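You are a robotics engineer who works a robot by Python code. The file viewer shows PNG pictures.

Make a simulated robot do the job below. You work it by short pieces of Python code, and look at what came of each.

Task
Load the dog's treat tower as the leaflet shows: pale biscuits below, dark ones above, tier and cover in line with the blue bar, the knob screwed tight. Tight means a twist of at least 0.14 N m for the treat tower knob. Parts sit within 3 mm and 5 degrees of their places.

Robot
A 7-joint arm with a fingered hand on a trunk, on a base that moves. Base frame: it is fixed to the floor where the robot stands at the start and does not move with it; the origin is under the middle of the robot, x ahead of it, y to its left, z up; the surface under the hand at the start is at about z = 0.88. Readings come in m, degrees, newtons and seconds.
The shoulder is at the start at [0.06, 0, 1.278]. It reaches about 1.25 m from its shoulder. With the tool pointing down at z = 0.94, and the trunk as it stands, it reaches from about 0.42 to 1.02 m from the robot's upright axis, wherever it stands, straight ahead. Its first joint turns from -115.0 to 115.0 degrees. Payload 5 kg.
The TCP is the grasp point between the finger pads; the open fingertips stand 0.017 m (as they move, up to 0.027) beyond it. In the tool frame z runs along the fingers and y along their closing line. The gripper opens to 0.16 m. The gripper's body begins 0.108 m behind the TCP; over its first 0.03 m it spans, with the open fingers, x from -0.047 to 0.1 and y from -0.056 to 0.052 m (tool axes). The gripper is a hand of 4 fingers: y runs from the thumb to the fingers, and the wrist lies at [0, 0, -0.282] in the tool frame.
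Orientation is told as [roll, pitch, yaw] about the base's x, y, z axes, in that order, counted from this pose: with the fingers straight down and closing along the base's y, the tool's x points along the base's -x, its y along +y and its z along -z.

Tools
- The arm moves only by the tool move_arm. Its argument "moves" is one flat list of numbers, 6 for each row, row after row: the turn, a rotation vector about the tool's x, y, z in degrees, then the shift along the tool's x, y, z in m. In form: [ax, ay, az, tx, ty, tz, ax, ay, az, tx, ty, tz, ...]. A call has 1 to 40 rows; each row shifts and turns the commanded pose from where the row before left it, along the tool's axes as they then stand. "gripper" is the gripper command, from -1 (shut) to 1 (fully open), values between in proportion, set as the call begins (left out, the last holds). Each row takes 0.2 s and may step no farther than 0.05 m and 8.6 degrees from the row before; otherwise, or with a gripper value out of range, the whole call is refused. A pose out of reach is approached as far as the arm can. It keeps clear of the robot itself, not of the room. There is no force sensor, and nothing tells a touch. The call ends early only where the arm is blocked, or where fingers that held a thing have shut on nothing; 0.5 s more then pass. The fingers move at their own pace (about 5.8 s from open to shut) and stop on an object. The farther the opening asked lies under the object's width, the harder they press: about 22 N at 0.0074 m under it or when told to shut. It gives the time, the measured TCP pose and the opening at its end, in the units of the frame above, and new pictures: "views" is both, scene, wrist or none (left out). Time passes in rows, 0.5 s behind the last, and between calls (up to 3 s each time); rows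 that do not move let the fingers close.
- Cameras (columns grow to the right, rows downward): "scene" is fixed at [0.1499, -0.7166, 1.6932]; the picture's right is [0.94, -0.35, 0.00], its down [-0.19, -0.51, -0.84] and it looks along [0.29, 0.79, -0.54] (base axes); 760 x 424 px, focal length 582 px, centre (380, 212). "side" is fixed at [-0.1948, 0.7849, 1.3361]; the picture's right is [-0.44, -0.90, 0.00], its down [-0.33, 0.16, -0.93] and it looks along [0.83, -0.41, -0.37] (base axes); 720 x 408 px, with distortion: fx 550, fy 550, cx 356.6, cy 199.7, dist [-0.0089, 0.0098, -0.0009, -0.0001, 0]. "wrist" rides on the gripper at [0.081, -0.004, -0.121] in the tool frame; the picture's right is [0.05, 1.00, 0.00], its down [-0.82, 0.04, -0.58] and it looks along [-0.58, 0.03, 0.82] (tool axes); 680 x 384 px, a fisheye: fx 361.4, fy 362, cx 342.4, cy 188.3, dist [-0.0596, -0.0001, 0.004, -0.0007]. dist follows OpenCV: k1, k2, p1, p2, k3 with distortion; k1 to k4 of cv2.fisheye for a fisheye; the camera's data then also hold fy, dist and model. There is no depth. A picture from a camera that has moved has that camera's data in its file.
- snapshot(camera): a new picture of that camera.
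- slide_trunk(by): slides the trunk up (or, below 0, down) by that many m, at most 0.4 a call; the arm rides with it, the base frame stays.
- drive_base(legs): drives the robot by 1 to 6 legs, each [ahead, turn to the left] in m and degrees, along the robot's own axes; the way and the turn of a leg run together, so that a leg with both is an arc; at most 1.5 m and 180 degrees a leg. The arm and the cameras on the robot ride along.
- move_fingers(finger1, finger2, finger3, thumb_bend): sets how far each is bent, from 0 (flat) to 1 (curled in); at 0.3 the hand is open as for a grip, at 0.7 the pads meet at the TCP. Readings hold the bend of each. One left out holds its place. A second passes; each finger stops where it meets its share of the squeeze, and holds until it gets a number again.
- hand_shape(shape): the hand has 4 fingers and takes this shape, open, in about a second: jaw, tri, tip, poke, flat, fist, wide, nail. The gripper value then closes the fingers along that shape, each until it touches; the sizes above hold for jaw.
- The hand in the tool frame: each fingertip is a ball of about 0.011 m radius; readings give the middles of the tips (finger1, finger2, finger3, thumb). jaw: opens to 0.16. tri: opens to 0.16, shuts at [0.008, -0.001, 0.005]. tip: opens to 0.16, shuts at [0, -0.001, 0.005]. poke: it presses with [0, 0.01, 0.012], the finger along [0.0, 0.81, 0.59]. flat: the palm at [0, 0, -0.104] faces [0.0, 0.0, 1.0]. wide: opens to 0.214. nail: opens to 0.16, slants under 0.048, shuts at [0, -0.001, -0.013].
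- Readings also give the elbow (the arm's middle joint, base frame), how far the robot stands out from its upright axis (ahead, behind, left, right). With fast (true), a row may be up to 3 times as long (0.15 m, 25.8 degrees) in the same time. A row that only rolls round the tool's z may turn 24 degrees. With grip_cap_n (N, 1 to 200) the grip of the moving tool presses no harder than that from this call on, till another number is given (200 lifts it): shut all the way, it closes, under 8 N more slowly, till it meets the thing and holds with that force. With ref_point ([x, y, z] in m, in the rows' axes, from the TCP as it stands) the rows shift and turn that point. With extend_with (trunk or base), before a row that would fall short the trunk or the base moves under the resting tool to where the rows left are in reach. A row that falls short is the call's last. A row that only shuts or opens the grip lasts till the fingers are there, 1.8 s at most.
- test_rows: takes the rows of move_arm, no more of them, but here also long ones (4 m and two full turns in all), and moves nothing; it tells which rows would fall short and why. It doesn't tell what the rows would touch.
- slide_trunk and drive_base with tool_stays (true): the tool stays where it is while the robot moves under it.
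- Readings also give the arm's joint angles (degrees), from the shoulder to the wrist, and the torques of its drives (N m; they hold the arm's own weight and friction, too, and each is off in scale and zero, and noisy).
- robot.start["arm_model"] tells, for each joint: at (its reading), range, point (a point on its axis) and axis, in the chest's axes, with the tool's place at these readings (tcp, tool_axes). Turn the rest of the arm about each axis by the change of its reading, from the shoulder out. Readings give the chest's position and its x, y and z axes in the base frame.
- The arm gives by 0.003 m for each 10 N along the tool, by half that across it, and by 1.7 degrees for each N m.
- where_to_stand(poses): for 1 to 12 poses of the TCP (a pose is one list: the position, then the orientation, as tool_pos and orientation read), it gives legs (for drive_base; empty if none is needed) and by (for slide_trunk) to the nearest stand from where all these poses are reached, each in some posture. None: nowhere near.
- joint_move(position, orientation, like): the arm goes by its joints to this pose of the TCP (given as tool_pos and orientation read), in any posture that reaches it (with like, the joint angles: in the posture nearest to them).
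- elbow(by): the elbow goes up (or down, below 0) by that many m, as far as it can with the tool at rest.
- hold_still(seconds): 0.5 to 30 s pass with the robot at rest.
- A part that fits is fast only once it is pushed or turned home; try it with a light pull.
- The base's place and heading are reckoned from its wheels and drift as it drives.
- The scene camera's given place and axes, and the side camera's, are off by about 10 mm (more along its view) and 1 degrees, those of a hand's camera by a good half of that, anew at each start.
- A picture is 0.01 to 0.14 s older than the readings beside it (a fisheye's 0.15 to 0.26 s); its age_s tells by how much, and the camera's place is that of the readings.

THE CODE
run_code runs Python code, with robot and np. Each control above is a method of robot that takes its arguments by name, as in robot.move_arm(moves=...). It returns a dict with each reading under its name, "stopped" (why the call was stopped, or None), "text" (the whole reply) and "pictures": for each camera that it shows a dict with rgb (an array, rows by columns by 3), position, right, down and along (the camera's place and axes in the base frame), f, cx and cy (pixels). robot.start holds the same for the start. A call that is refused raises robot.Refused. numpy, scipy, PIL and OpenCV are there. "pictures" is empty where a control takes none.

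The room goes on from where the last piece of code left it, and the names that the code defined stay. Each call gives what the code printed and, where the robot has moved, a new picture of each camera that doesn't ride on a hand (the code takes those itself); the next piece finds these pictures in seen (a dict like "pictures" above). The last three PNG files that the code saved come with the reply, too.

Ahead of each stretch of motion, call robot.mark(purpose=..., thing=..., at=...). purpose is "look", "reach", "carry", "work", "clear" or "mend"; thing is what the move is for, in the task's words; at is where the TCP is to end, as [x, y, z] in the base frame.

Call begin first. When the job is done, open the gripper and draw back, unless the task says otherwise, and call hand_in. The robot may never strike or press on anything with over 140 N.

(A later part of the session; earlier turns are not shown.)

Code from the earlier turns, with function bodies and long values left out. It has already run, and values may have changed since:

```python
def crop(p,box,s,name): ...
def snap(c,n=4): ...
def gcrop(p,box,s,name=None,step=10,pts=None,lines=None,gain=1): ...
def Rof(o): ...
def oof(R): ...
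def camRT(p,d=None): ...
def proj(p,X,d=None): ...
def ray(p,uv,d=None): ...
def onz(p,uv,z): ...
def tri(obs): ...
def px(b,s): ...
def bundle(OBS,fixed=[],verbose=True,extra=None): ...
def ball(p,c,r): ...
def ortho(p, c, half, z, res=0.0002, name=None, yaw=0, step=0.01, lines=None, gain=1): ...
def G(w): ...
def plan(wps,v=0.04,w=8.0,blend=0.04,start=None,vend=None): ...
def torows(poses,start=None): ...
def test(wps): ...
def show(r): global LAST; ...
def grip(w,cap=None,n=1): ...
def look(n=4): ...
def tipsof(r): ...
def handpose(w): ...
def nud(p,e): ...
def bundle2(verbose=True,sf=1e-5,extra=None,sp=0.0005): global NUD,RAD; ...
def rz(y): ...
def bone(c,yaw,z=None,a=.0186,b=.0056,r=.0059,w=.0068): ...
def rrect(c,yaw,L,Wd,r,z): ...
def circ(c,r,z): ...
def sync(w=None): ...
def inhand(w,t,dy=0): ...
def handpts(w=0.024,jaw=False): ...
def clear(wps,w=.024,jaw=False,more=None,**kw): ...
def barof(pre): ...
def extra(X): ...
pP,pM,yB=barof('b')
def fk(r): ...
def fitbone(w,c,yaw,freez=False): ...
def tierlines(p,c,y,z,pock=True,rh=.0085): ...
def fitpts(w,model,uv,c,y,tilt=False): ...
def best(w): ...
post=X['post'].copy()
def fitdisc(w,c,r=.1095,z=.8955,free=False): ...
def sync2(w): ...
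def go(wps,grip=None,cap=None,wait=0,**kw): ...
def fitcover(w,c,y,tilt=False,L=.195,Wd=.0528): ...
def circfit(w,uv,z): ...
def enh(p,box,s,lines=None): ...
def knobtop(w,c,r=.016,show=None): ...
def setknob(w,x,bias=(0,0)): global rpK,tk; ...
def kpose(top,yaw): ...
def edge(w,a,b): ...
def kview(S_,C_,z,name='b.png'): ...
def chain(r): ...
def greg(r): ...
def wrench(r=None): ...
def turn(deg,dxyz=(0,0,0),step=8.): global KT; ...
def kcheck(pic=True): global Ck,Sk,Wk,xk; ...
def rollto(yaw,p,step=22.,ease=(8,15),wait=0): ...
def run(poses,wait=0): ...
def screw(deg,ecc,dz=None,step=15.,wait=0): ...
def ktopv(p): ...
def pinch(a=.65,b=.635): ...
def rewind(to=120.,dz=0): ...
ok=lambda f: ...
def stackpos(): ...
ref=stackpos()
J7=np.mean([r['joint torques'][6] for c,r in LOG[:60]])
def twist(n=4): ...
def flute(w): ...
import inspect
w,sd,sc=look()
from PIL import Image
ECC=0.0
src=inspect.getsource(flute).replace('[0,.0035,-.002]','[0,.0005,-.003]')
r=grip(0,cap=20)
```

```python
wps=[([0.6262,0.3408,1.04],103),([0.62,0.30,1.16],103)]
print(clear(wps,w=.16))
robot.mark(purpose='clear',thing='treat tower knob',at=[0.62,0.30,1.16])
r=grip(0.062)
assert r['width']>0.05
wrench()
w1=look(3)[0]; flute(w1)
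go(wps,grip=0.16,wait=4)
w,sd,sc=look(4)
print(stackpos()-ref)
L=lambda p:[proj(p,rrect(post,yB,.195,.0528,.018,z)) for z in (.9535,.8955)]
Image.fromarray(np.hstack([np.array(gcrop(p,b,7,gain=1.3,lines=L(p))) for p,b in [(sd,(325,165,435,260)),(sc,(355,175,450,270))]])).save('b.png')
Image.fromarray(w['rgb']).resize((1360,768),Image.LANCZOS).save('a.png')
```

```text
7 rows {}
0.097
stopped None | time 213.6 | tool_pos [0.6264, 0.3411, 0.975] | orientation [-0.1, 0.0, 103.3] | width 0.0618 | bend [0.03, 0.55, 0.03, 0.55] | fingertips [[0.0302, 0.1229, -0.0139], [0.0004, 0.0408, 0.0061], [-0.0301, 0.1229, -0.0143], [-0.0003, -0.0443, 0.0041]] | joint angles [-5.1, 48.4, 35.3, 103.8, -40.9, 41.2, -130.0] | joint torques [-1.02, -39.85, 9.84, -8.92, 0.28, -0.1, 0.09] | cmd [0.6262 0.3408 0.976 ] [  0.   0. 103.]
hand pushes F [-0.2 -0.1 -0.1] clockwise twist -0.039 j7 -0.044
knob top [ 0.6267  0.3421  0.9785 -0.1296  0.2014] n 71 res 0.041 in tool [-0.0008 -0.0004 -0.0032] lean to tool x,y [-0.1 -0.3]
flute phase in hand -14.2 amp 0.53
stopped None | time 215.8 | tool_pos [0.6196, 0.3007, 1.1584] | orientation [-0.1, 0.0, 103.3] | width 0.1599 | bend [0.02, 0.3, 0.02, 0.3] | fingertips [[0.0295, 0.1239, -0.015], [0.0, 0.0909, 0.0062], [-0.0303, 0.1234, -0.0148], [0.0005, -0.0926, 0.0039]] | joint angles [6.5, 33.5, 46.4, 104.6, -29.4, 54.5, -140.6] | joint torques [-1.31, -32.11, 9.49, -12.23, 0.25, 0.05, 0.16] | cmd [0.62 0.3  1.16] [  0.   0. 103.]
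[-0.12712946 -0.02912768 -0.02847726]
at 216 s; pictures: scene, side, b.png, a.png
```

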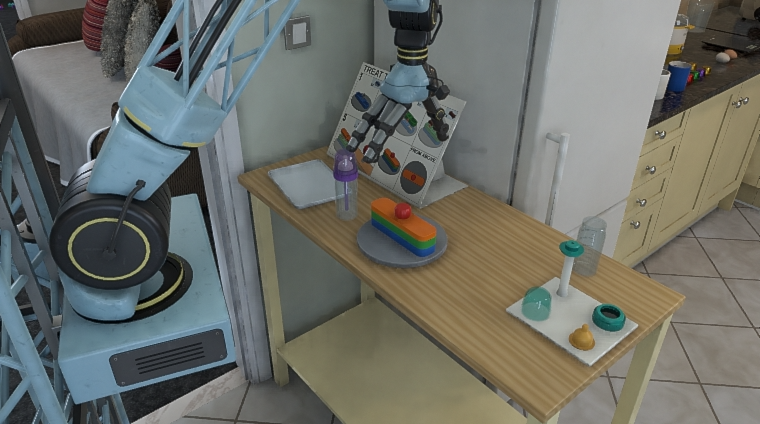

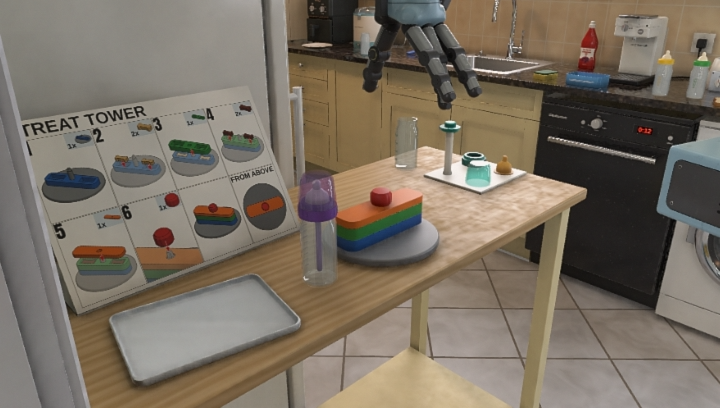

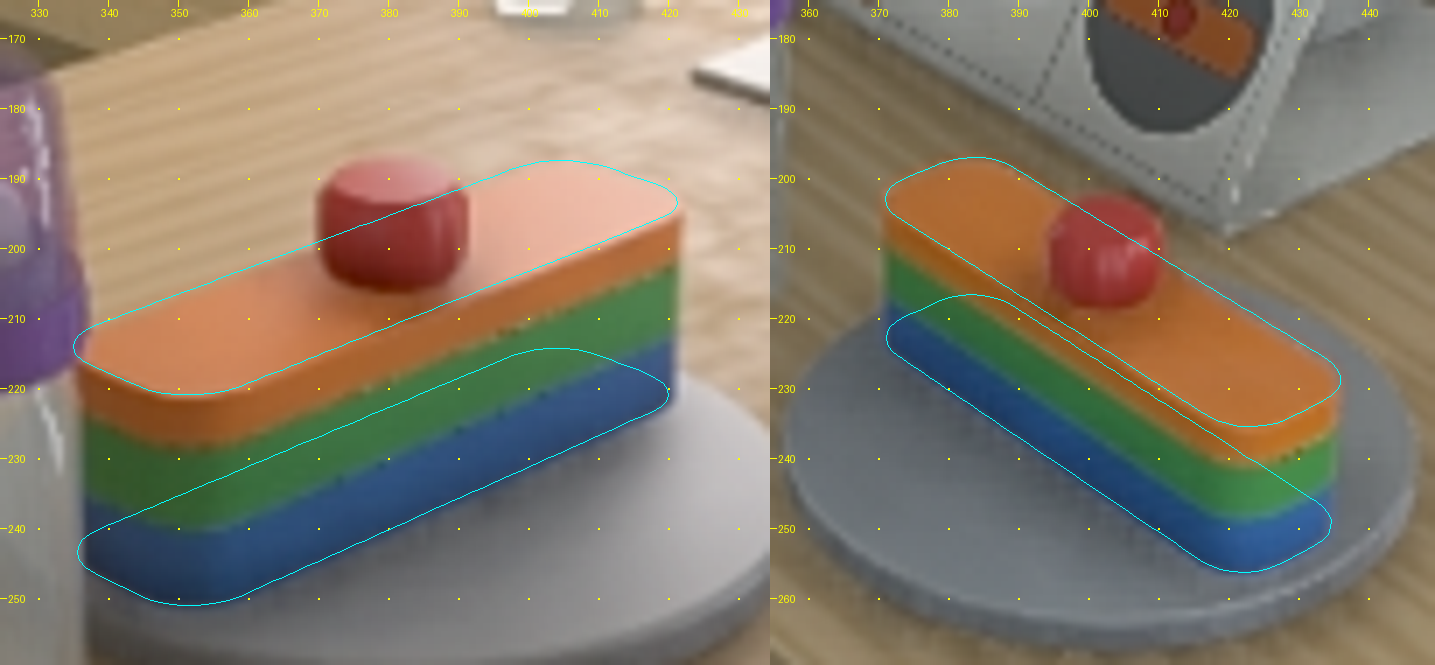

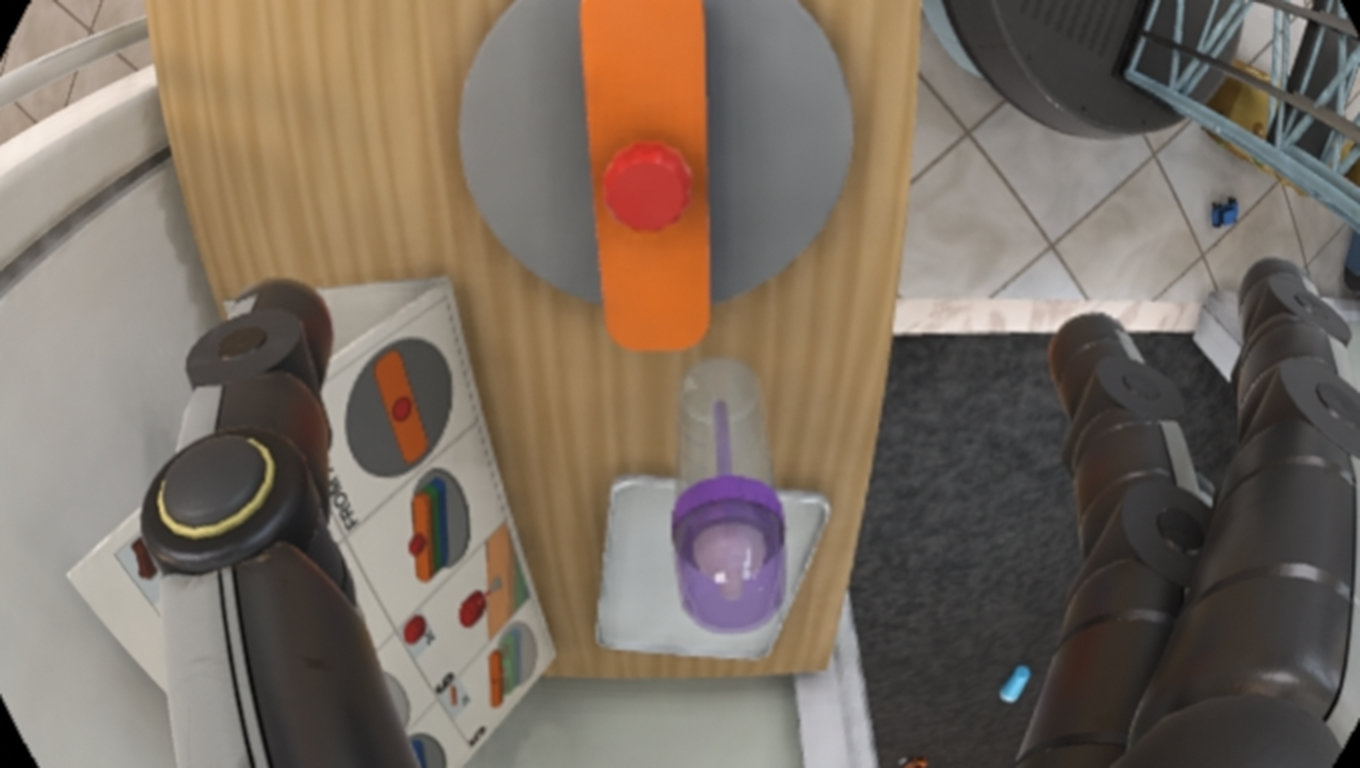

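```python
P0=robot.start['pictures']; print(P0.keys())
rows=[]
for k,p in [('scene',sc),('side',sd)]:
    if k in P0:
        rows.append(np.hstack([np.array(P0[k]['rgb'])[:408,:720],p['rgb'][:408,:720]]))
Image.fromarray(np.vstack(rows).astype(np.uint8)).save('cmp.png')
```

```text
dict_keys(['scene', 'wrist', 'side'])
at 216 s; pictures: cmp.png
```

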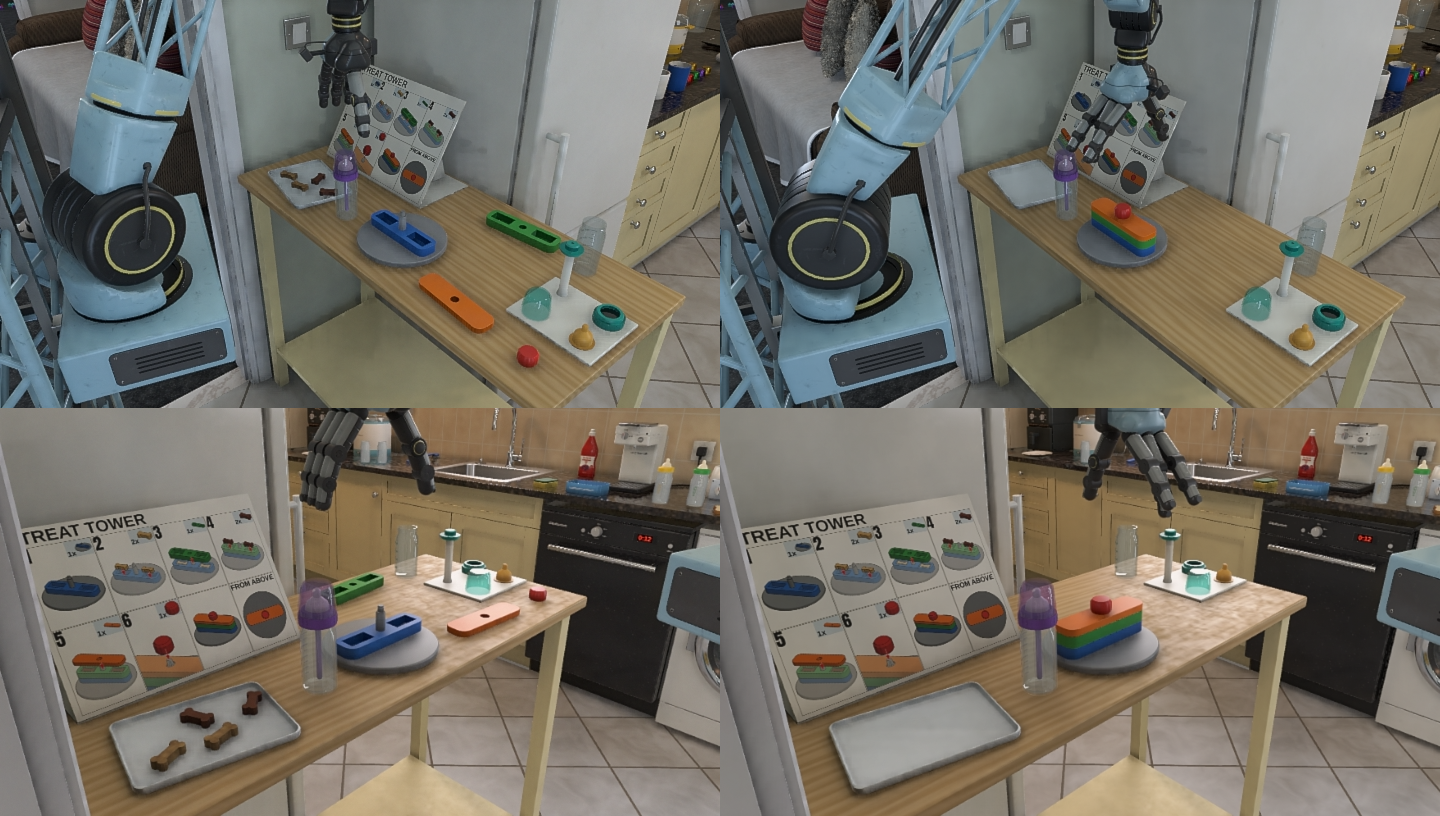

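Request:
hand_in()

```text
Handed in.
```

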